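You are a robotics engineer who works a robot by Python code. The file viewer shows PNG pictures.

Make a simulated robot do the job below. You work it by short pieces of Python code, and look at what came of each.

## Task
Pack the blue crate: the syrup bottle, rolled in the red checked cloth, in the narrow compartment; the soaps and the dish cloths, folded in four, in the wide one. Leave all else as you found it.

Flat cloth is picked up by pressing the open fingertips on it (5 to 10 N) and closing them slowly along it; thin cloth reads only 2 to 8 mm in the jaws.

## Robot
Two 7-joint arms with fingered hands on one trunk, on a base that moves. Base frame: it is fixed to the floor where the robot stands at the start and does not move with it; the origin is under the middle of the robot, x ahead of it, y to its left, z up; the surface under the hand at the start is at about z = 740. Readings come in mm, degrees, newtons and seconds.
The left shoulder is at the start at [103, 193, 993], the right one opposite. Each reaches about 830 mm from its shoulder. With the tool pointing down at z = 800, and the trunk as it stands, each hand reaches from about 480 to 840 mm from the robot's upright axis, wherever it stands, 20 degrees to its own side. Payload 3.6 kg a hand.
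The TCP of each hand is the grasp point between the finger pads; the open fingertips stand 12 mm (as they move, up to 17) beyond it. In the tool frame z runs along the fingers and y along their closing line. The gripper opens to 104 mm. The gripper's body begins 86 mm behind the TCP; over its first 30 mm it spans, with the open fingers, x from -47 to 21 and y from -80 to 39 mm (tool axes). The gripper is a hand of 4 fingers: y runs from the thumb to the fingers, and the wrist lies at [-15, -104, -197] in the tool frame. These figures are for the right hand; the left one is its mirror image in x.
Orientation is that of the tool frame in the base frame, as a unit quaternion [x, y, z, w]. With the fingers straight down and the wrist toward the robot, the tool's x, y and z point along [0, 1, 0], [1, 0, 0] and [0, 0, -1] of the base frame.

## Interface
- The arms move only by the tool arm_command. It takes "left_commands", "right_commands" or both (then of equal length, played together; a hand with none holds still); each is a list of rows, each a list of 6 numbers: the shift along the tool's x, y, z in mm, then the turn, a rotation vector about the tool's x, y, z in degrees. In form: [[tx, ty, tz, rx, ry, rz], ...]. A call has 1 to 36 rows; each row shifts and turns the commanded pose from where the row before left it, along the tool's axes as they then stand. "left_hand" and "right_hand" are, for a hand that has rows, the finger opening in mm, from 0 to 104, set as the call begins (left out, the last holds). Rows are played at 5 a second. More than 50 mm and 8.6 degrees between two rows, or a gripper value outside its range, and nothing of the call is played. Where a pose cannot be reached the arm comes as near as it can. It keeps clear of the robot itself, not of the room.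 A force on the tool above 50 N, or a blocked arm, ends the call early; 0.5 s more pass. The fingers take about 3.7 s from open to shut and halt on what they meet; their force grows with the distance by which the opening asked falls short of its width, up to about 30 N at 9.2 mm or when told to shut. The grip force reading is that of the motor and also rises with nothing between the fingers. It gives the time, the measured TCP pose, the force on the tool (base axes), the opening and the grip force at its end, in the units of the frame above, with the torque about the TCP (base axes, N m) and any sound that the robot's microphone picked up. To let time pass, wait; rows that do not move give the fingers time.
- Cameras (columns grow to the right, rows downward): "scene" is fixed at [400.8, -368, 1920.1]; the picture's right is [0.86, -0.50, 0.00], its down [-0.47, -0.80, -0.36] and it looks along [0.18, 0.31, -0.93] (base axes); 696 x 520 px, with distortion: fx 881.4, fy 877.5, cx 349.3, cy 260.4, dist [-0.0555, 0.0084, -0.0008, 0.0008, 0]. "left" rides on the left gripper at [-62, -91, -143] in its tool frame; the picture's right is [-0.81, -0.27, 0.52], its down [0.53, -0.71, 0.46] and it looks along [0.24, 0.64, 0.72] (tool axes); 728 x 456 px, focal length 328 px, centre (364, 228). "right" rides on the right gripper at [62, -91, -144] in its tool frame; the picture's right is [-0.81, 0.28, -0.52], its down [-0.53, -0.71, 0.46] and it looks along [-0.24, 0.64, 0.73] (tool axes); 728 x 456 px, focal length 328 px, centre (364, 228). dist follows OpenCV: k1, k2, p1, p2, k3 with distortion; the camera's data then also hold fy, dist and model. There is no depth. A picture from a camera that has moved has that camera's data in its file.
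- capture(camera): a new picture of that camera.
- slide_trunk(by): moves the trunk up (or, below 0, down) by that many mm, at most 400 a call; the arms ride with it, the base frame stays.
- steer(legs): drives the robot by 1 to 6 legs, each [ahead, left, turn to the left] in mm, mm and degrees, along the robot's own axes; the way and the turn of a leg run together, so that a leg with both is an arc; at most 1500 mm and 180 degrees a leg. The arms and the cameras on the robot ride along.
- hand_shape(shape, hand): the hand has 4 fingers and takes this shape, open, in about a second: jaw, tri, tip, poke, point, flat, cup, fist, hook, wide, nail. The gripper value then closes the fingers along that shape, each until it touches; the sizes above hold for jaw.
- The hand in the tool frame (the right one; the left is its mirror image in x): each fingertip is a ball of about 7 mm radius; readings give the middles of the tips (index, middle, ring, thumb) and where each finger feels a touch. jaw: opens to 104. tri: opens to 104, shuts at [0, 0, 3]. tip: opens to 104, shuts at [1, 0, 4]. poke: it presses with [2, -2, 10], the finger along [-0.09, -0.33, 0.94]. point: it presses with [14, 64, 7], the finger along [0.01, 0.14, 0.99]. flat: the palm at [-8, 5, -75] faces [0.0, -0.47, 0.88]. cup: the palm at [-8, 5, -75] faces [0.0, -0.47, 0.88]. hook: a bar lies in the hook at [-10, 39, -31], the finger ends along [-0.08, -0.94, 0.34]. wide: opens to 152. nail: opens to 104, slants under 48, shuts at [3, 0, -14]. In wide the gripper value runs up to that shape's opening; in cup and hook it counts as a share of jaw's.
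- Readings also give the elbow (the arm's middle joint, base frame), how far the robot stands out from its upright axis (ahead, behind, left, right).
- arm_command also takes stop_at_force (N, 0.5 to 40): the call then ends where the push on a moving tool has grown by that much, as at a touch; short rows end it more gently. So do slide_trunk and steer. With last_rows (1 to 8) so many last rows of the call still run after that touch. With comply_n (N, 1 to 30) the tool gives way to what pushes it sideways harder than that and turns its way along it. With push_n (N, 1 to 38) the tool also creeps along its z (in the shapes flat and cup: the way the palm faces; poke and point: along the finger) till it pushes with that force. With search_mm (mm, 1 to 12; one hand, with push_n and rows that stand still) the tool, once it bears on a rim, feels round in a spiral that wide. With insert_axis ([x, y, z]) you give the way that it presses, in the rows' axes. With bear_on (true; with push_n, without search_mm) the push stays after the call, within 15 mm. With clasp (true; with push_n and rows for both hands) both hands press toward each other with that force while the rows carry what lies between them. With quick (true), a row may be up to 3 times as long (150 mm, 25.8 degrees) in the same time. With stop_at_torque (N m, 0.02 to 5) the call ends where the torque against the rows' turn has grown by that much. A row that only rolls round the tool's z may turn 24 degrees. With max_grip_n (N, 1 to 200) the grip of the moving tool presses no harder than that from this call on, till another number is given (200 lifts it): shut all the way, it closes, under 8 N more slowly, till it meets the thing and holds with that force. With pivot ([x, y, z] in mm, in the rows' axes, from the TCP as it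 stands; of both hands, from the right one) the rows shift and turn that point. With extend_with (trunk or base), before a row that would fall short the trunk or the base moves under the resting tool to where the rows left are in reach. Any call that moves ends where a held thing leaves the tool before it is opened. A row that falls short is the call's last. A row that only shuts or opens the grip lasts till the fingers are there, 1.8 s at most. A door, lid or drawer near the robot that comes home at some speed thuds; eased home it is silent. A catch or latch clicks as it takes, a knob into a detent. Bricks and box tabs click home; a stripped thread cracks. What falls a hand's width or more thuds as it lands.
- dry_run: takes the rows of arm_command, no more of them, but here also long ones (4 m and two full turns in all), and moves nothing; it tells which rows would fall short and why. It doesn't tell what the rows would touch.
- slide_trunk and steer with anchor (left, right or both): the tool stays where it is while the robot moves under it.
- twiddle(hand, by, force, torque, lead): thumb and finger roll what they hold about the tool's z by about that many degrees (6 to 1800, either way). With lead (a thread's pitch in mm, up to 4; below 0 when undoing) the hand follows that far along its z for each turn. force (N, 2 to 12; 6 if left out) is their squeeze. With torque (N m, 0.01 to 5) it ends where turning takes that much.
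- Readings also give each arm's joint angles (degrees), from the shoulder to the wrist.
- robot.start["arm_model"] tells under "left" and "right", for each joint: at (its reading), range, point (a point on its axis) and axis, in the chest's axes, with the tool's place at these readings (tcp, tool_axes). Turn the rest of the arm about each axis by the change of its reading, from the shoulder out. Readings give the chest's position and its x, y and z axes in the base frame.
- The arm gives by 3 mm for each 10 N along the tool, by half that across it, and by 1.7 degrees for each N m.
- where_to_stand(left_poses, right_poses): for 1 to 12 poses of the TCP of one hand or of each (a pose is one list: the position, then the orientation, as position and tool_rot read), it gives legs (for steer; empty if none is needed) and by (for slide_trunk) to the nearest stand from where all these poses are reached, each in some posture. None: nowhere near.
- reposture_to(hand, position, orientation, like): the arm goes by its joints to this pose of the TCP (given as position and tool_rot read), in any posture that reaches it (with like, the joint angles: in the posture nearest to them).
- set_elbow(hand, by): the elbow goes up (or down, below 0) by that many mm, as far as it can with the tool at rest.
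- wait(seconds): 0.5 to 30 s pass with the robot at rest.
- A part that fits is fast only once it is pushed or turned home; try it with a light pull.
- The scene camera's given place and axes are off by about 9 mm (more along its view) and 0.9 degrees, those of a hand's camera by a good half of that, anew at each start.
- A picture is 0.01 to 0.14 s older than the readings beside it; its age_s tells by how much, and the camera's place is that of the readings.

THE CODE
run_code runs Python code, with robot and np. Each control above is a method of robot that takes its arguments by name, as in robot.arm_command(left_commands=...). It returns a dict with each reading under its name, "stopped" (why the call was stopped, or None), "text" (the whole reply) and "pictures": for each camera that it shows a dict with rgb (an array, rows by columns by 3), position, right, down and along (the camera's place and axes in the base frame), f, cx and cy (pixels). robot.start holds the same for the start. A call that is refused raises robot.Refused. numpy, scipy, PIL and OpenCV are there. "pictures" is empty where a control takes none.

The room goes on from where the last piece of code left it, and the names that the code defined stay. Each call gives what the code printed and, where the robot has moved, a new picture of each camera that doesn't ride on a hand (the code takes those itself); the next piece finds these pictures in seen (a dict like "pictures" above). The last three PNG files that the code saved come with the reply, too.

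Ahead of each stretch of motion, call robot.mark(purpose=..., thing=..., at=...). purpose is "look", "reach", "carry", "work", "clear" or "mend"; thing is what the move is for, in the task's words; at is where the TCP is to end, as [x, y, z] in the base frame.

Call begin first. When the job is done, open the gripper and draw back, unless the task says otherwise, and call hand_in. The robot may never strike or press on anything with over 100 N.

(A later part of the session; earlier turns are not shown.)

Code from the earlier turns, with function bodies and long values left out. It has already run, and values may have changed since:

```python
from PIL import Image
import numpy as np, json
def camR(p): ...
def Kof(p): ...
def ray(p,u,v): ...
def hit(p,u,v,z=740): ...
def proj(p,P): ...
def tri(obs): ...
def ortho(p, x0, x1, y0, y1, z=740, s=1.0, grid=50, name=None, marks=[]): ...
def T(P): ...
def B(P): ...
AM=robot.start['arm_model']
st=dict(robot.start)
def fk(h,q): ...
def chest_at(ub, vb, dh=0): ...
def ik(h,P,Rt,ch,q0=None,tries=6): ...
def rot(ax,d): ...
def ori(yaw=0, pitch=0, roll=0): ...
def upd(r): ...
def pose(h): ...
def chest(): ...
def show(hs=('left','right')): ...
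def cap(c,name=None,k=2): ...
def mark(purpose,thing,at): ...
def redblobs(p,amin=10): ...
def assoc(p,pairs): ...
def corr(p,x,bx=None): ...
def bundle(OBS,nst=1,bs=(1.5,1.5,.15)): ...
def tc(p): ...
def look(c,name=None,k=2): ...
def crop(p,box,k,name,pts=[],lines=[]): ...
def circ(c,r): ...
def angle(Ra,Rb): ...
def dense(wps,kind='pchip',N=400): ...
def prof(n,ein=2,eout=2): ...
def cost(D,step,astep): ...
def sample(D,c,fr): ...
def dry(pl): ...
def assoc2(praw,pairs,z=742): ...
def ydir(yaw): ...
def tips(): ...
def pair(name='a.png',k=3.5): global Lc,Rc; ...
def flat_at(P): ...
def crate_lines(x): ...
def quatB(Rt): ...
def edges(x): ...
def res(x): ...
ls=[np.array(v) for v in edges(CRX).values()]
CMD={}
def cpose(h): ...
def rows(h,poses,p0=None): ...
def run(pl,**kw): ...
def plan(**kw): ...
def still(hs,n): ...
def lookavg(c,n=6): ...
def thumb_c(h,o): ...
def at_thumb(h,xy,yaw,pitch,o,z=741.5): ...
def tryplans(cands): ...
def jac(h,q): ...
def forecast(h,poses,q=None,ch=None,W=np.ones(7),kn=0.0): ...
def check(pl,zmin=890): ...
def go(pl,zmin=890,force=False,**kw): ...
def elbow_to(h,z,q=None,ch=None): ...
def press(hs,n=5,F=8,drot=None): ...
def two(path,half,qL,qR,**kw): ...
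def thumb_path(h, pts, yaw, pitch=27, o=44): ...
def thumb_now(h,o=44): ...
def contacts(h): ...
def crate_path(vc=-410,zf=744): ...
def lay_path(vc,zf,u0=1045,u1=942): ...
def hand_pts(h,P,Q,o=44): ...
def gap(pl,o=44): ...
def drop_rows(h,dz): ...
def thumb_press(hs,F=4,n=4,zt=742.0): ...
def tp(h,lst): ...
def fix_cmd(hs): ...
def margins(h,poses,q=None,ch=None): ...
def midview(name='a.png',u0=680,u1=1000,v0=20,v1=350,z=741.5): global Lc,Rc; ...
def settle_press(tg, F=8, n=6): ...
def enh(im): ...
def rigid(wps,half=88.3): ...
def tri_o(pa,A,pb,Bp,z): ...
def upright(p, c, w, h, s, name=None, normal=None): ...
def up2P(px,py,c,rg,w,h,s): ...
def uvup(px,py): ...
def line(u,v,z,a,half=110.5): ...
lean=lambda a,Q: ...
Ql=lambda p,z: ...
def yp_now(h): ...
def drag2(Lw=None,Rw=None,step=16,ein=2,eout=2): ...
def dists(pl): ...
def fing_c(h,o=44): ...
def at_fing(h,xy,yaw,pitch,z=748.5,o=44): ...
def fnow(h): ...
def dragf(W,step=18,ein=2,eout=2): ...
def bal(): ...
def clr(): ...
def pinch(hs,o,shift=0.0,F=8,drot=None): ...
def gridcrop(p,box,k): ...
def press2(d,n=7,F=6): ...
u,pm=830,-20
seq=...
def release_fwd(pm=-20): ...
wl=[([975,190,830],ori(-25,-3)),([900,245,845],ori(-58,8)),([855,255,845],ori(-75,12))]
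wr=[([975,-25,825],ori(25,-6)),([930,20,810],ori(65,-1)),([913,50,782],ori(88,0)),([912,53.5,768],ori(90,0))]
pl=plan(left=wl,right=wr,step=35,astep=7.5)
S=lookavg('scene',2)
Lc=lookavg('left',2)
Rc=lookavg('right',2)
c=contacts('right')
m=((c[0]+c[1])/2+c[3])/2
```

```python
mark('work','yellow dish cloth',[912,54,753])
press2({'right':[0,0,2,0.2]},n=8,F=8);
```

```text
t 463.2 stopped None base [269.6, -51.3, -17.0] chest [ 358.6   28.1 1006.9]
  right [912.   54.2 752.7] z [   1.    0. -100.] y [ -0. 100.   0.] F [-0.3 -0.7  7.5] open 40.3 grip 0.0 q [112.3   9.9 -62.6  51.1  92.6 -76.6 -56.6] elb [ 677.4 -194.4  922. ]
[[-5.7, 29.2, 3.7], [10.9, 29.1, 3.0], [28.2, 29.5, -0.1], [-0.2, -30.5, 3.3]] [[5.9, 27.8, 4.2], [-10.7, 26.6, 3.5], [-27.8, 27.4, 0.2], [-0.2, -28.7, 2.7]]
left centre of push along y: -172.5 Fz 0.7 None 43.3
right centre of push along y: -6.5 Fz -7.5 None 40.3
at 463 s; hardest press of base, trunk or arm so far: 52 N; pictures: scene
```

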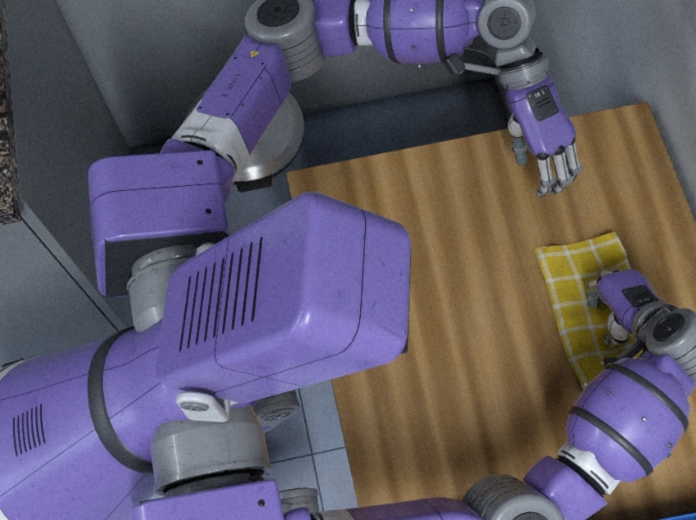

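```python
pinch(['right'],40,F=8)
S=lookavg('scene',2);Lc=lookavg('left',2);Rc=lookavg('right',2)
Image.fromarray(np.hstack([crop(Lc,(300,100,500,310),3,None),crop(Rc,(140,140,500,350),3,None)])).save('c.png')
ortho(S,800,1030,-120,220,z=744,s=2.5,name='b.png');
```

```text
t 467.6 stopped None base [269.6, -51.3, -17.0] chest [ 358.5   28.2 1006.9]
  right [911.8  54.9 752.9] z [   1.    1. -100.] y [ -0. 100.   1.] F [-0.2  0.2  8.4] open 0.0 grip 30.1 q [112.2   9.9 -62.4  51.3  92.5 -76.6 -56.6] elb [ 676.5 -194.7  921. ]
[[-5.7, 29.2, 3.7], [10.9, 29.1, 3.0], [28.2, 29.5, -0.1], [-0.2, -30.5, 3.3]] [[7.6, 1.6, 3.6], [-13.2, 4.2, 3.6], [-27.9, 0.1, 0.7], [-2.3, -10.9, 3.3]]
at 468 s; hardest press of base, trunk or arm so far: 52 N; pictures: scene, c.png, b.png
```

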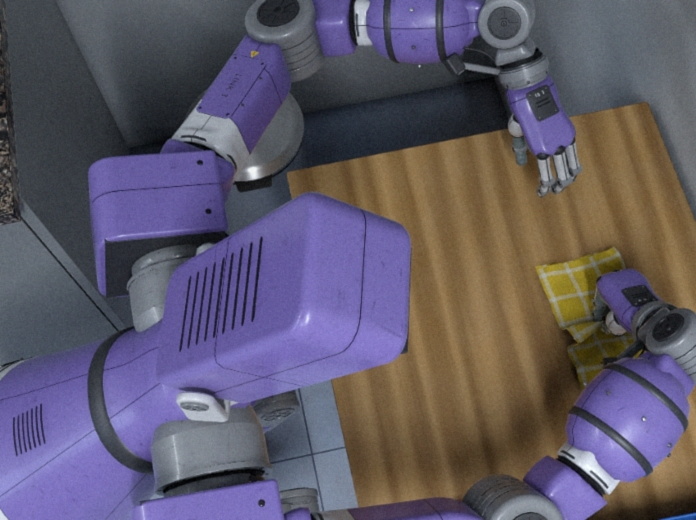

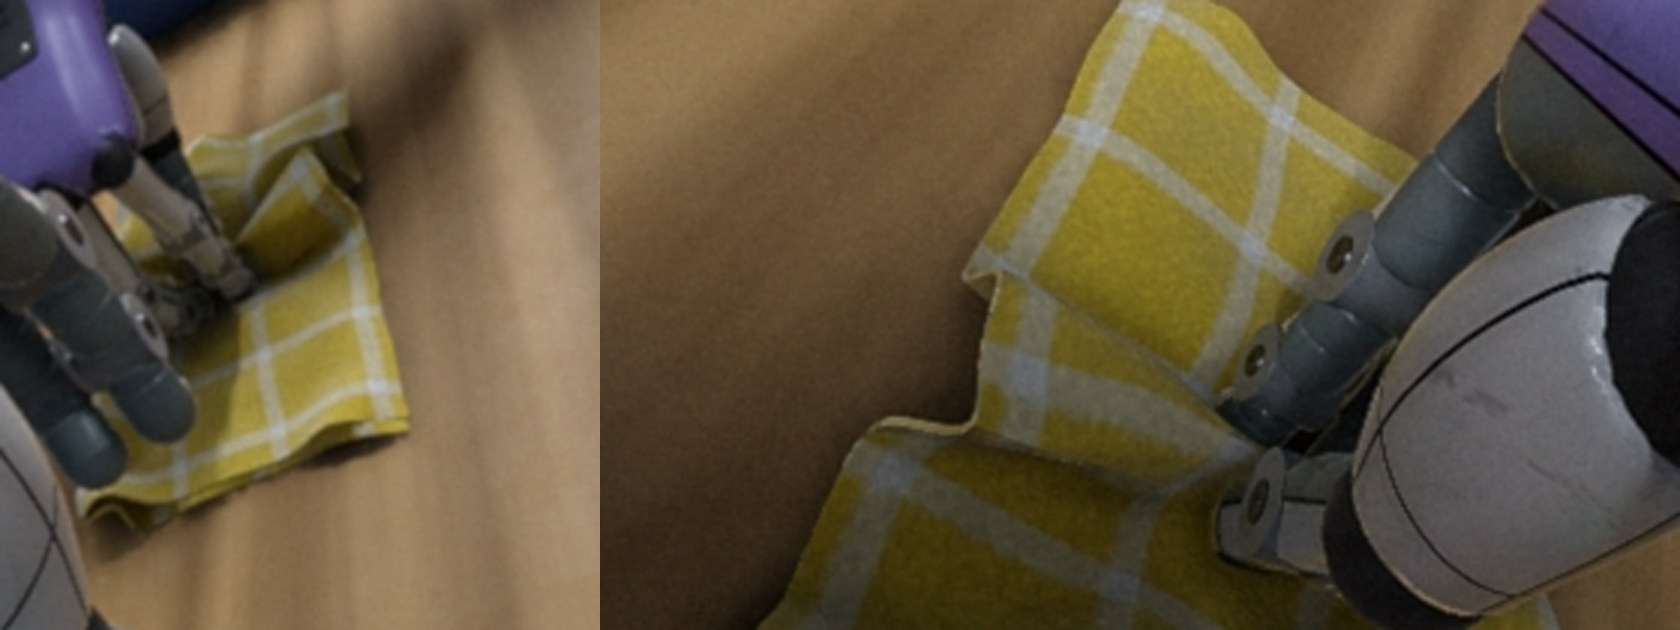

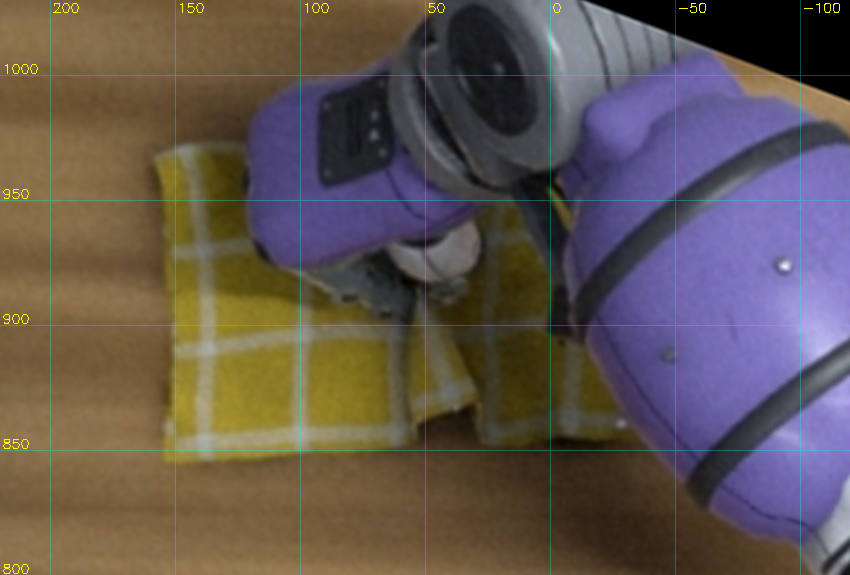

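```python
fix_cmd(['right'])
pl=plan(right=[([912,53,790],ori(90,0)),([908,45,895],ori(88,0))],step=24); print(len(pl['right']))
mark('carry','yellow dish cloth',pl['right'][-1][0])
go(pl,zmin=860)
S=lookavg('scene',2);Lc=lookavg('left',2);Rc=lookavg('right',2)
Image.fromarray(np.hstack([Lc['rgb'],Rc['rgb']])).save('c.png')
Image.fromarray(np.hstack([crop(Lc,(200,0,500,260),3,None),crop(S,(496,200,696,460),3,None)])).save('a.png')
```

```text
9
>> right joints allow a turn about the tool's z of: [160.0, -20.0] | hardest press of base, trunk or arm so far: 52 N | stops so far: 1
t 469.9 stopped None base [269.6, -51.3, -17.0] chest [ 359.    28.1 1007.4]
  right [909.2  44.6 893.7] z [  -1.   -0. -100.] y [  3. 100.  -0.] F [-0.5 -0.1 -0.2] open 0.0 grip 29.9 q [125.7  10.2 -59.3  51.3  96.4 -87.4 -47.4] elb [ 685.6 -197.2  996. ]
   forecast right [125.5  10.5 -59.   52.1  96.2 -87.2 -46.8] [ 684.6 -198.7  995.1]
at 470 s; hardest press of base, trunk or arm so far: 52 N; pictures: scene, c.png, a.png
```

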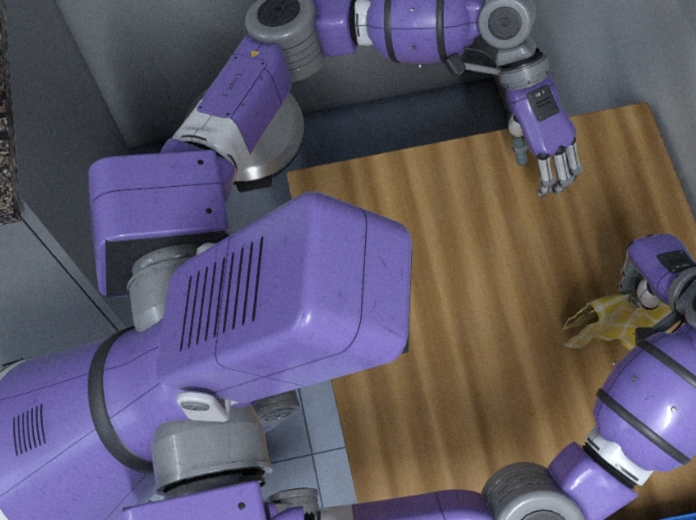

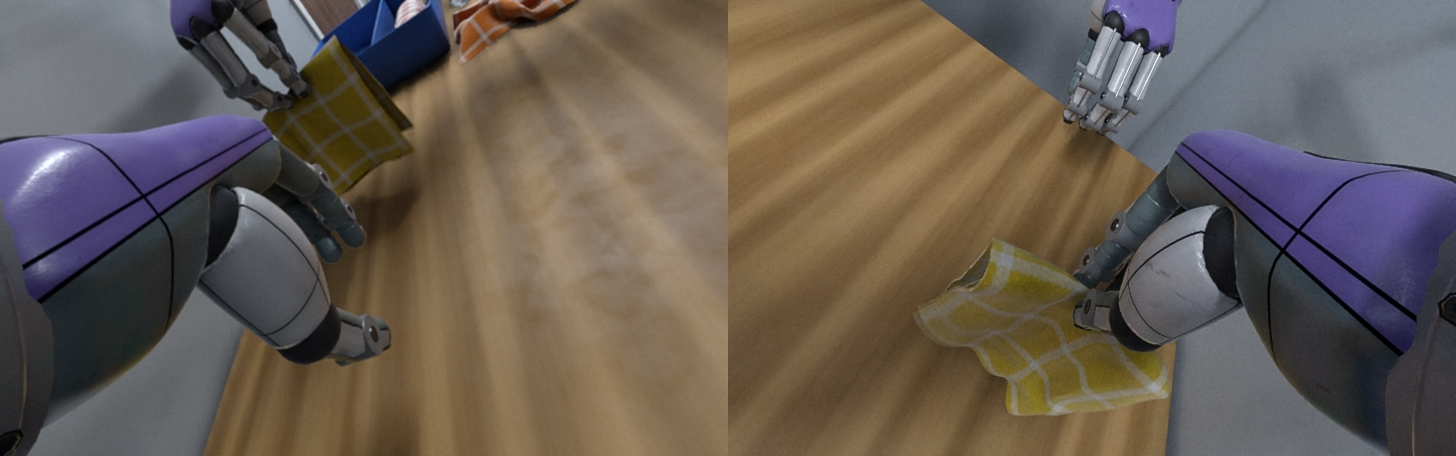

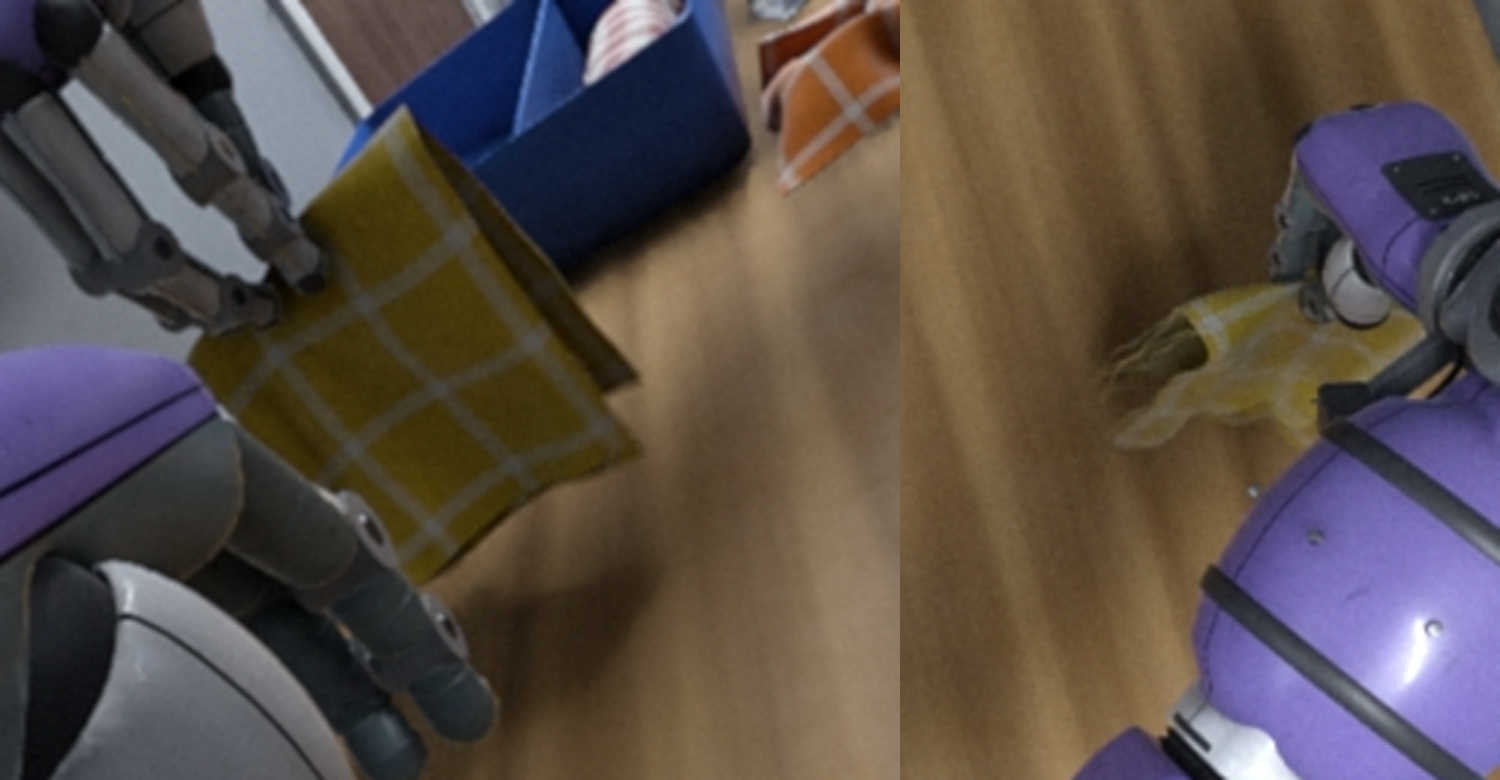

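```python
wr=[([900,-50,950],ori(68,2)),([935,-220,968],ori(25,8)),([1018,-392,962],ori(-2,11)),([1032,-410,935],ori(-3,12))]
pl=plan(right=wr,step=40); print(len(pl['right'])); print(check(pl,860))
mark('carry','yellow dish cloth',pl['right'][-1][0])
go(pl,zmin=860)
Rc=lookavg('right',2); Lc=lookavg('left',2)
Image.fromarray(np.hstack([crop(Rc,(0,0,728,456),1,None,lines=ls),crop(Lc,(250,0,614,228),2,None)])).save('c.png')
```

```text
17
{'right': (array([128.9,  41.9, -56.8,  39.8,  67. , -62.4,  -4.7]), array([ 620.7, -356.3, 1014.2]), array([ 888.2, -417.5, 1106.3]))}
>> right joints allow a turn about the tool's z of: [60.0, -10.0] | hardest press of base, trunk or arm so far: 52 N | stops so far: 1
t 474.6 stopped None base [269.5, -51.3, -17.0] chest [ 358.9   28.2 1007.1]
  right [1031.9 -410.8  936.1] z [ 20.  -2. -98.] y [98. -5. 20.] F [-0.4  0.1 -0.4] open 0.0 grip 30.2 q [128.6  41.  -54.2  39.3  64.  -63.6  -4.9] elb [ 623.5 -353.1 1013. ]
   forecast right [128.9  41.9 -56.8  39.8  67.  -62.4  -4.7] [ 620.7 -356.3 1014.2]
at 475 s; hardest press of base, trunk or arm so far: 52 N; pictures: scene, c.png
```

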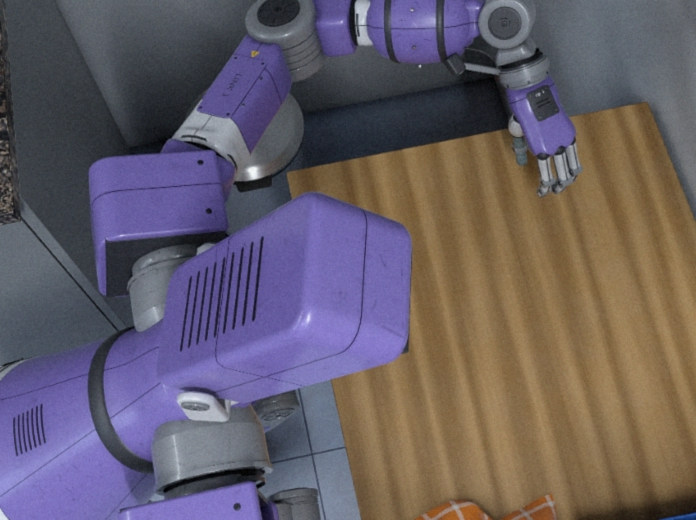

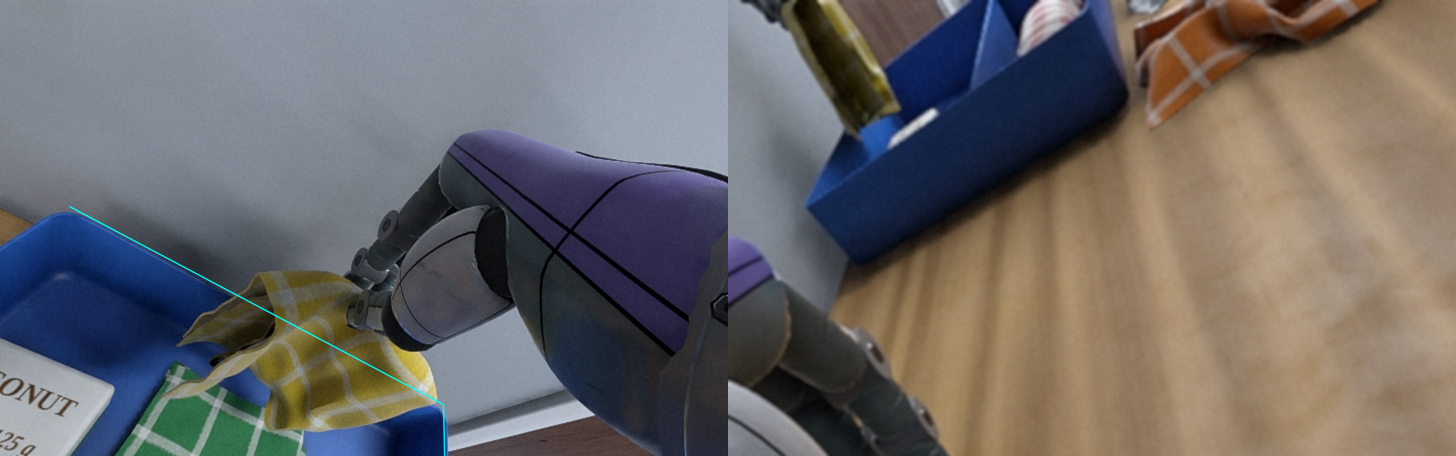

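```python
print(tri([(Rc,177,345),(Lc,316,67)]), tri([(Rc,168,397),(Lc,336,56)]))
for z in (800,): print(hit(Rc,177,345,z),hit(Rc,168,397,z),hit(Rc,275,430,z),hit(Rc,175,362,752))
for p in lay_path(-412,752): print(p[0])
```

```text
(array([1020.4, -345.7,  817.5]), [array([ 0.6, -2. ]), array([ 0.6, -0.1])]) (array([ 984.9, -358.7,  810.6]), [array([-4.4, 13.3]), array([-3.1,  1.4])])
[1026.2 -346.2  800. ] [ 995.1 -357.9  800. ] [ 997.7 -433.2  800. ] [1033.3 -352.4  752. ]
[1045, -412.75, 892]
[1038, -412.4, 871]
[1007, -410.85, 838]
[966, -408.8, 800]
[942, -407.6, 783]
at 475 s; hardest press of base, trunk or arm so far: 52 N; pictures: none, as the robot has not moved
```

```python
d=lambda u:(u-1030)*-0.05
pts=[(1047,897,20),(1043,874,18),(1011,838,10),(969,801,1),(945,784,-5)]
wr=[([u,-412+d(u),z],ori(-3,p)) for u,z,p in pts]
pl=plan(right=wr,step=22); print(len(pl['right'])); print(check(pl,860))
mark('carry','yellow dish cloth',pl['right'][-1][0])
go(pl,zmin=860)
Rc=lookavg('right',2)
crop(Rc,(0,0,728,456),2,'c.png',lines=ls);
```

```text
12
{'right': (array([109.9,  53.5, -56.5,  61.1,  68.3, -68.8,   5.6]), array([ 571.8, -402.2,  945.7]), array([ 857.5, -418.2,  989.7]))}
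>> right joints allow a turn about the tool's z of: [90.0, -30.0] | hardest press of base, trunk or arm so far: 52 N | stops so far: 1
t 477.7 stopped None base [269.6, -51.3, -17.0] chest [ 359.2   28.1 1006.9]
  right [ 944.  -408.6  785.3] z [  -9.    0. -100.] y [99. -6. -9.] F [-0.4 -0.  -0.1] open 0.0 grip 29.8 q [111.9  54.1 -60.1  61.2  69.9 -68.2   6.4] elb [ 571.  -403.7  952. ]
   forecast right [109.9  53.5 -56.5  61.1  68.3 -68.8   5.6] [ 571.8 -402.2  945.7]
at 478 s; hardest press of base, trunk or arm so far: 52 N; pictures: scene, c.png
```

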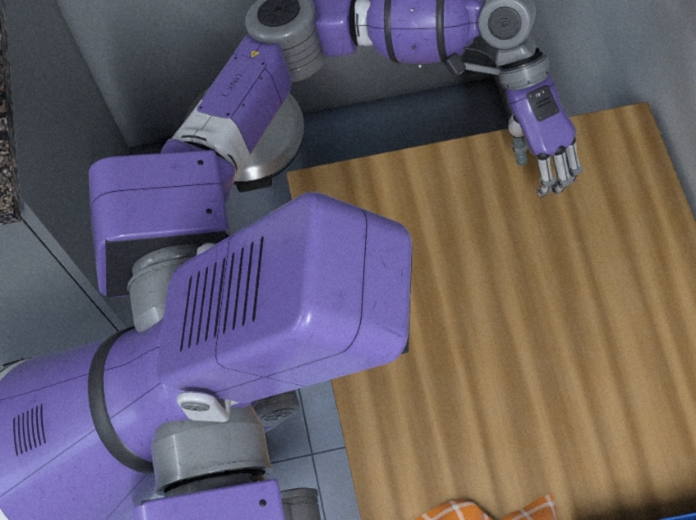

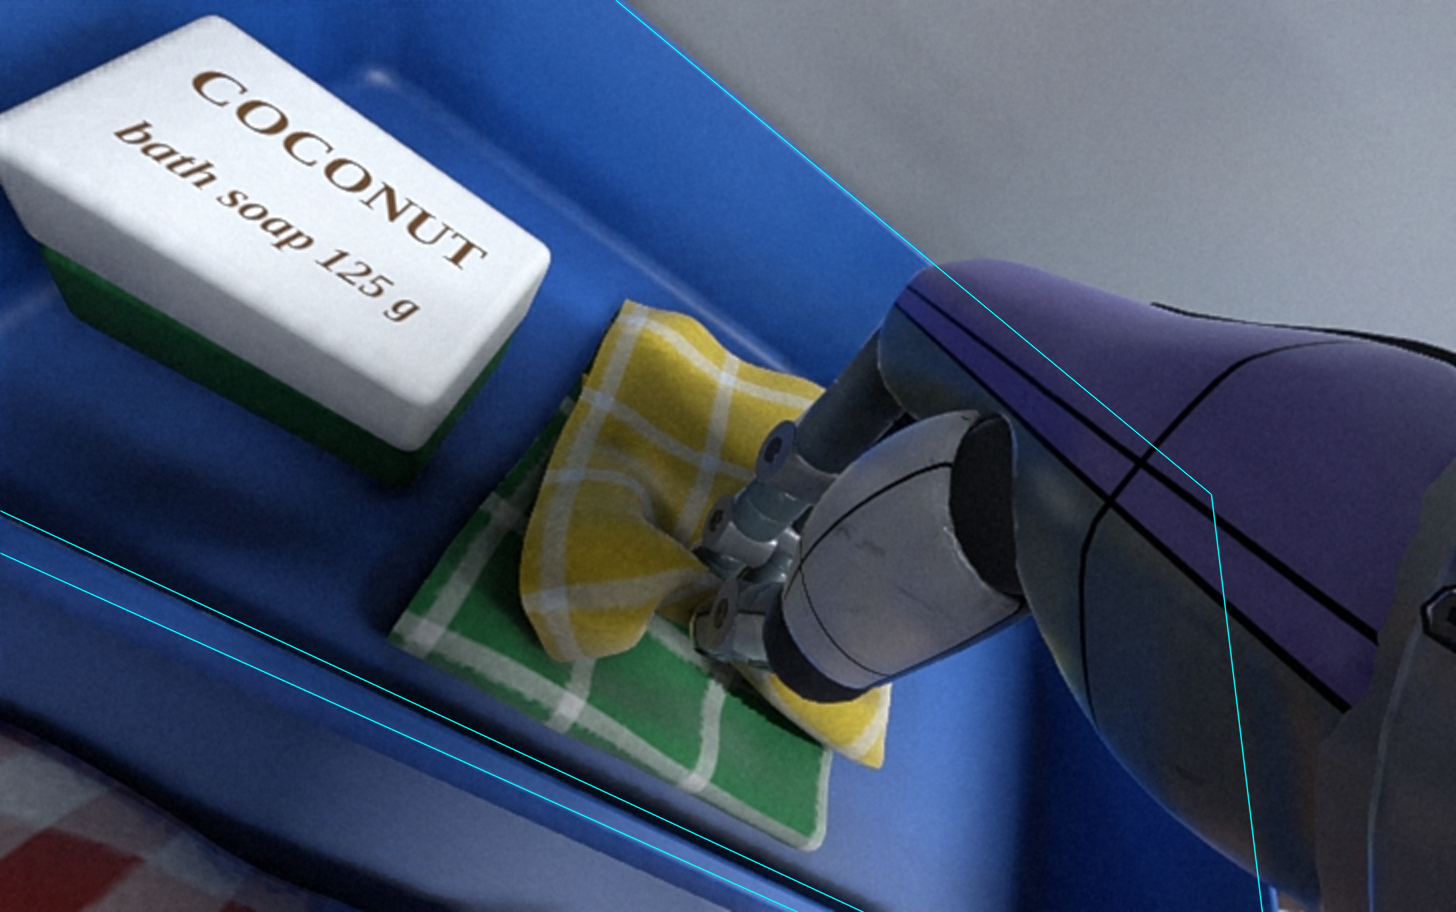

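```python
print(hit(Rc,313,150,760),hit(Rc,292,188,756),hit(Rc,195,318,762),hit(Rc,440,384,785),hit(Rc,280,330,785))
pl=plan(right=[([937,-408,782],ori(-3,-8)),([929,-407.5,781],ori(-3,-12))],step=8); print(len(pl['right']))
go(pl,zmin=860)
pl=plan(right=[([925,-407,785],ori(-3,-12)),([922,-406,805],ori(-3,-12)),([922,-404,850],ori(-3,-12))],n=9,ein=5)
mark('clear','yellow dish cloth',pl['right'][-1][0])
go(pl,zmin=860,rh=28)
Rc=lookavg('right',2)
crop(Rc,(0,0,728,456),2,'c.png',lines=ls);
```

```text
[1029.2 -351.9  760. ] [ 995.9 -352.1  756. ] [ 902.2 -342.2  762. ] [ 915.5 -466.6  785. ] [ 907.3 -375.5  785. ]
5
>> right joints allow a turn about the tool's z of: [80.0, -30.0] | hardest press of base, trunk or arm so far: 52 N | stops so far: 1
t 479.2 stopped None base [269.6, -51.3, -17.0] chest [ 359.2   28.1 1006.9]
  right [ 927.8 -408.1  783.1] z [-21.   1. -98.] y [ 98.  -5. -21.] F [-0.5 -0.3  0. ] open 0.0 grip 30.0 q [114.1  52.1 -60.9  57.2  70.9 -75.3   4.2] elb [ 581.3 -396.4  957. ]
   forecast right [114.   52.1 -61.2  57.   71.2 -74.7   4. ] [ 581.3 -396.1  956.1]
>> right joints allow a turn about the tool's z of: [90.0, -30.0] | hardest press of base, trunk or arm so far: 52 N | stops so far: 1
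t 481.5 stopped None base [269.6, -51.3, -17.0] chest [ 359.1   28.1 1006.9]
  right [ 921.5 -404.7  851.3] z [-21.   1. -98.] y [ 98.  -5. -21.] F [-0.8  0.2  0. ] open 28.9 grip 0.1 q [120.8  52.1 -58.9  58.4  69.9 -84.    4.7] elb [ 583.5 -396.7  982. ]
   forecast right [121.2  52.4 -60.1  58.6  70.9 -83.2   4.8] [ 583.  -397.6  983.1]
at 481 s; hardest press of base, trunk or arm so far: 52 N; pictures: scene, c.png
```

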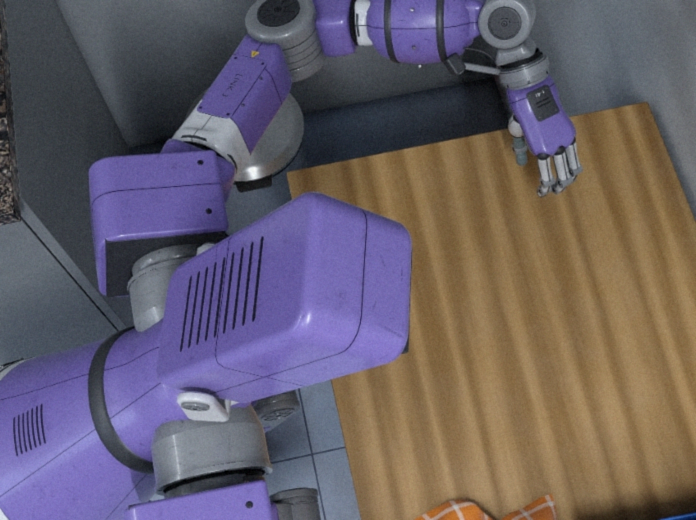

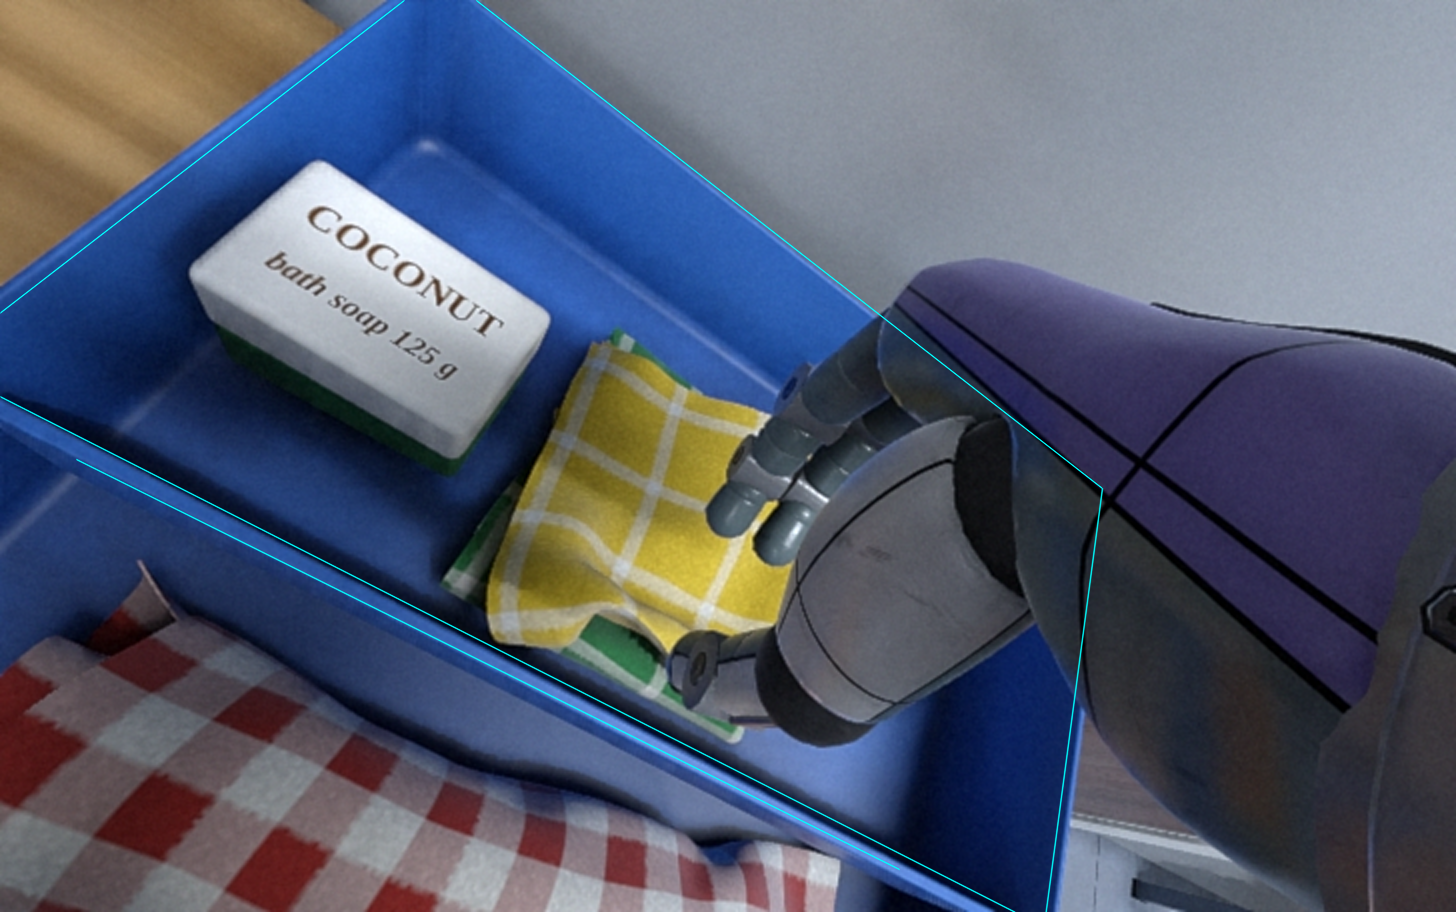

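```python
R1=Rc
pl=plan(right=[([885,-420,878],ori(-12,-12)),([835,-435,885],ori(-20,-12))],step=30); print(len(pl['right']))
mark('reach','orange dish cloth',pl['right'][-1][0])
go(pl,zmin=860,rh=44)
Rc=lookavg('right',3); R2=Rc
crop(Rc,(0,0,728,456),2,'c.png',lines=ls);
ortho(Rc,860,1080,-520,-300,z=772,s=4,name='a.png');
```

```text
6
>> right joints allow a turn about the tool's z of: [110.0, -70.0] | hardest press of base, trunk or arm so far: 52 N | stops so far: 1
t 483.1 stopped None base [269.6, -51.3, -17.0] chest [ 359.1   28.1 1006.8]
  right [ 834.2 -434.2  887.4] z [-20.   7. -98.] y [ 92. -34. -21.] F [-0.6  0.1  0.1] open 43.5 grip 0.0 q [120.4  69.4 -58.8  82.8  71.  -91.7  28.2] elb [ 506.3 -448.6  991. ]
   forecast right [118.6  69.3 -56.8  82.6  70.6 -91.6  27.8] [ 506.1 -448.5  988.1]
at 483 s; hardest press of base, trunk or arm so far: 52 N; pictures: scene, c.png, a.png
```

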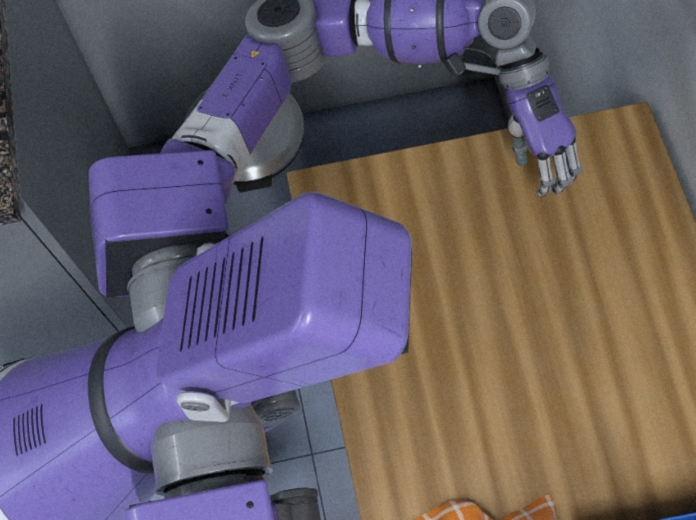

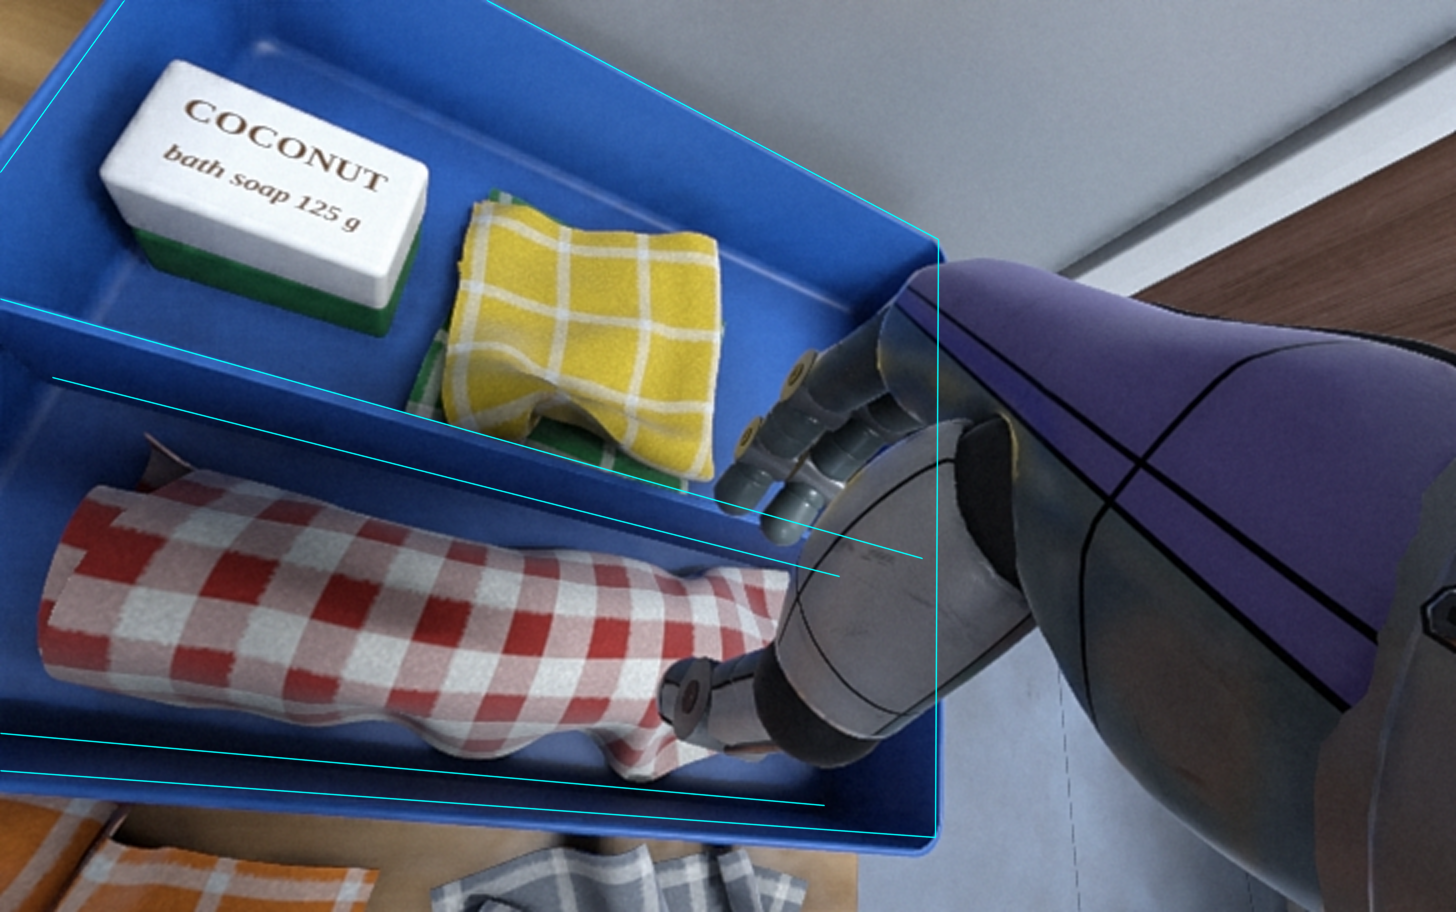

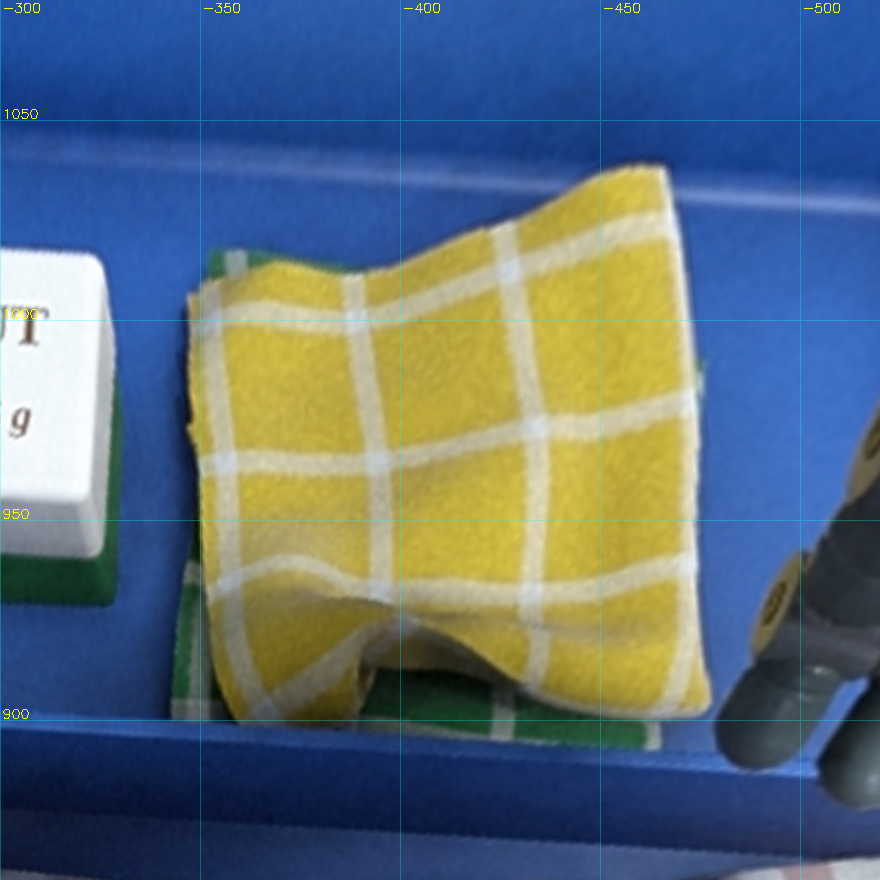

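```python
Image.fromarray(np.hstack([gridcrop(R1,(210,150,410,370),4),gridcrop(R2,(190,70,390,290),4)])).save('a.png')
```

```text
at 483 s; hardest press of base, trunk or arm so far: 52 N; pictures: a.png
```

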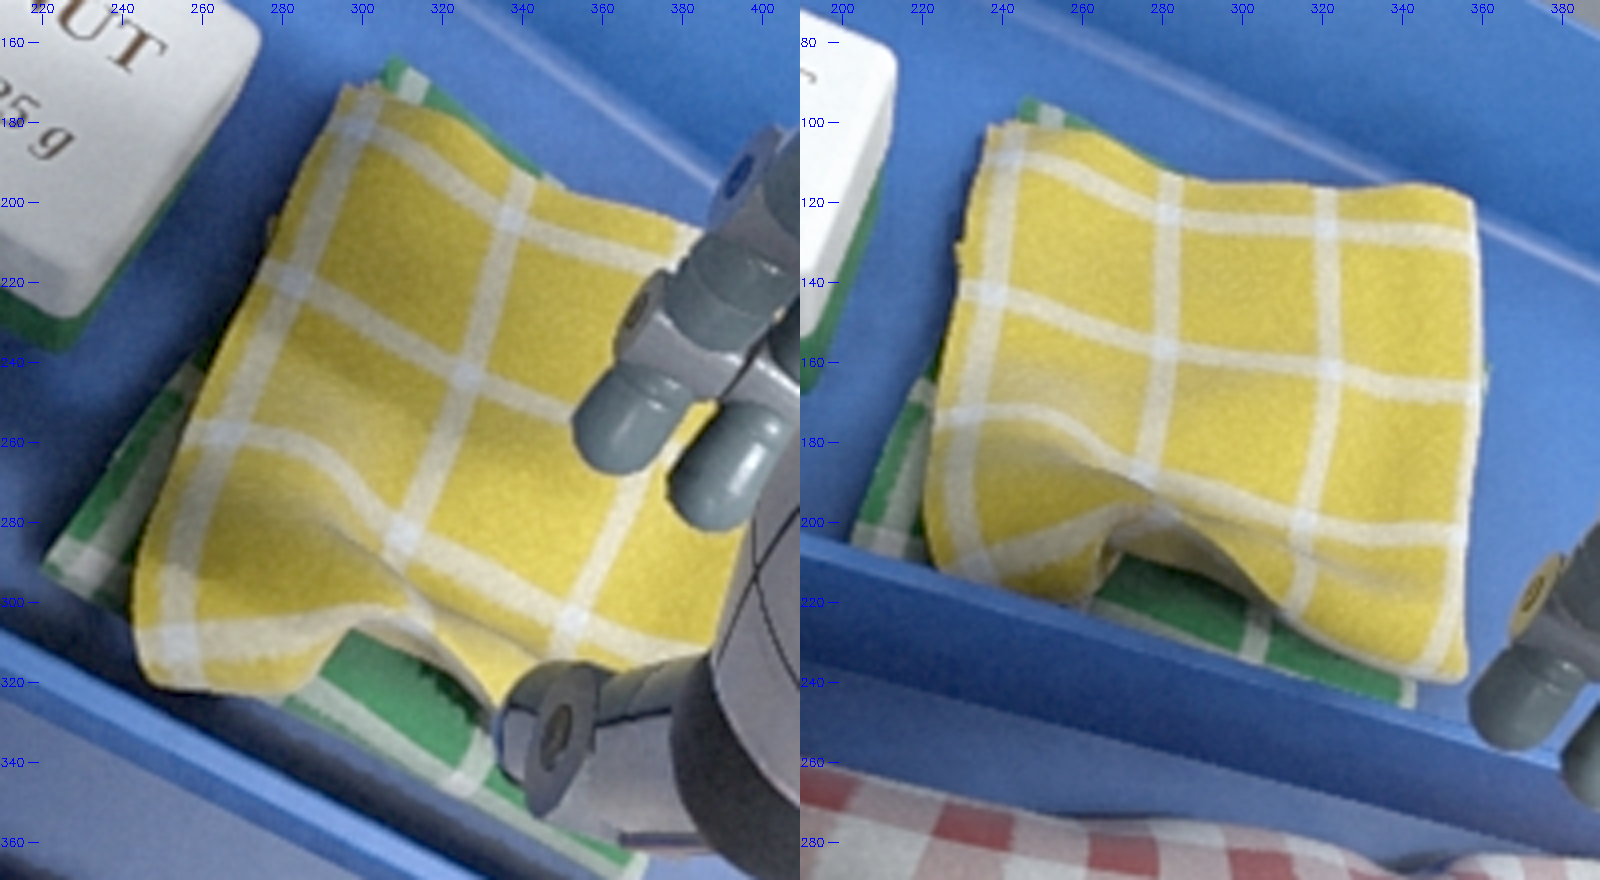

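```python
prs={'L1':((298,181),(241,110)),'L2':((283,220),(237,143)),'L3':((266,258),(230,174)),'L4':((255,310),(234,213)),'M1':((337,204),(282,124)),'M2':((326,243),(281,157)),'M3':((310,284),(275,188)),'M4':((313,303),(278,198)),'R3':((352,307),(315,200)),'bottom corner':((277,203),(229,130)),'green near-left':((221,292),(202,205))}
for k,(a,b) in prs.items(): print(k,tri([(R1,*a),(R2,*b)]))
```

```text
L1 (array([1011.9, -351.8,  753. ]), [array([ 0.1, -0. ]), array([-0.1,  0. ])])
L2 (array([ 968.9, -355.8,  763.9]), [array([-0., -0.]), array([-0.,  0.])])
L3 (array([ 933.6, -357.2,  772. ]), [array([-0.8, -0.1]), array([ 0.7, -0. ])])
L4 (array([ 898. , -366.8,  778.7]), [array([-0.3, -0.1]), array([0.2, 0. ])])
M1 (array([1012.2, -391.5,  753.5]), [array([ 0.4, -0. ]), array([-0.4,  0.1])])
M2 (array([ 972.1, -396.2,  758.2]), [array([ 0.5, -0. ]), array([-0.4,  0.1])])
M3 (array([ 930.9, -394.3,  774.2]), [array([ 0.2, -0. ]), array([-0.2,  0.1])])
M4 (array([ 915.4, -396.8,  791. ]), [array([-1.3,  0. ]), array([ 1. , -0.2])])
R3 (array([ 929.4, -431.1,  775.5]), [array([ 0.3, -0.1]), array([-0.2,  0.1])])
bottom corner (array([ 979.9, -346.1,  762.5]), [array([0.8, 0.1]), array([-0.7,  0. ])])
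green near-left (array([ 900. , -342.8,  773.8]), [array([-0., -0.]), array([0., 0.])])
at 483 s; hardest press of base, trunk or arm so far: 52 N; pictures: none, as the robot has not moved
```

```python
S=lookavg('scene',5); Lc=lookavg('left',5)
ortho(S,500,820,-260,-60,z=742,s=4,name='a.png')
crop(Lc,(400,0,640,110),6,'b.png');
print(st.get('the robot stands out from its upright axis (ahead, behind, left, right)'), [k for k in st if 'stand' in k])
for k in st:
    if 'stand' in k: print(k,st[k])
print(AM['right']['range'])
```

```text
None ['stands out']
stands out [630.0, 300.0, 520.0, 550.0]
[[-66.0, 170.0], [-23.0, 147.0], [-147.0, 147.0], [2.0, 144.0], [-164.0, 164.0], [-115.0, 115.0], [-172.0, 172.0]]
at 483 s; hardest press of base, trunk or arm so far: 52 N; pictures: a.png, b.png
```

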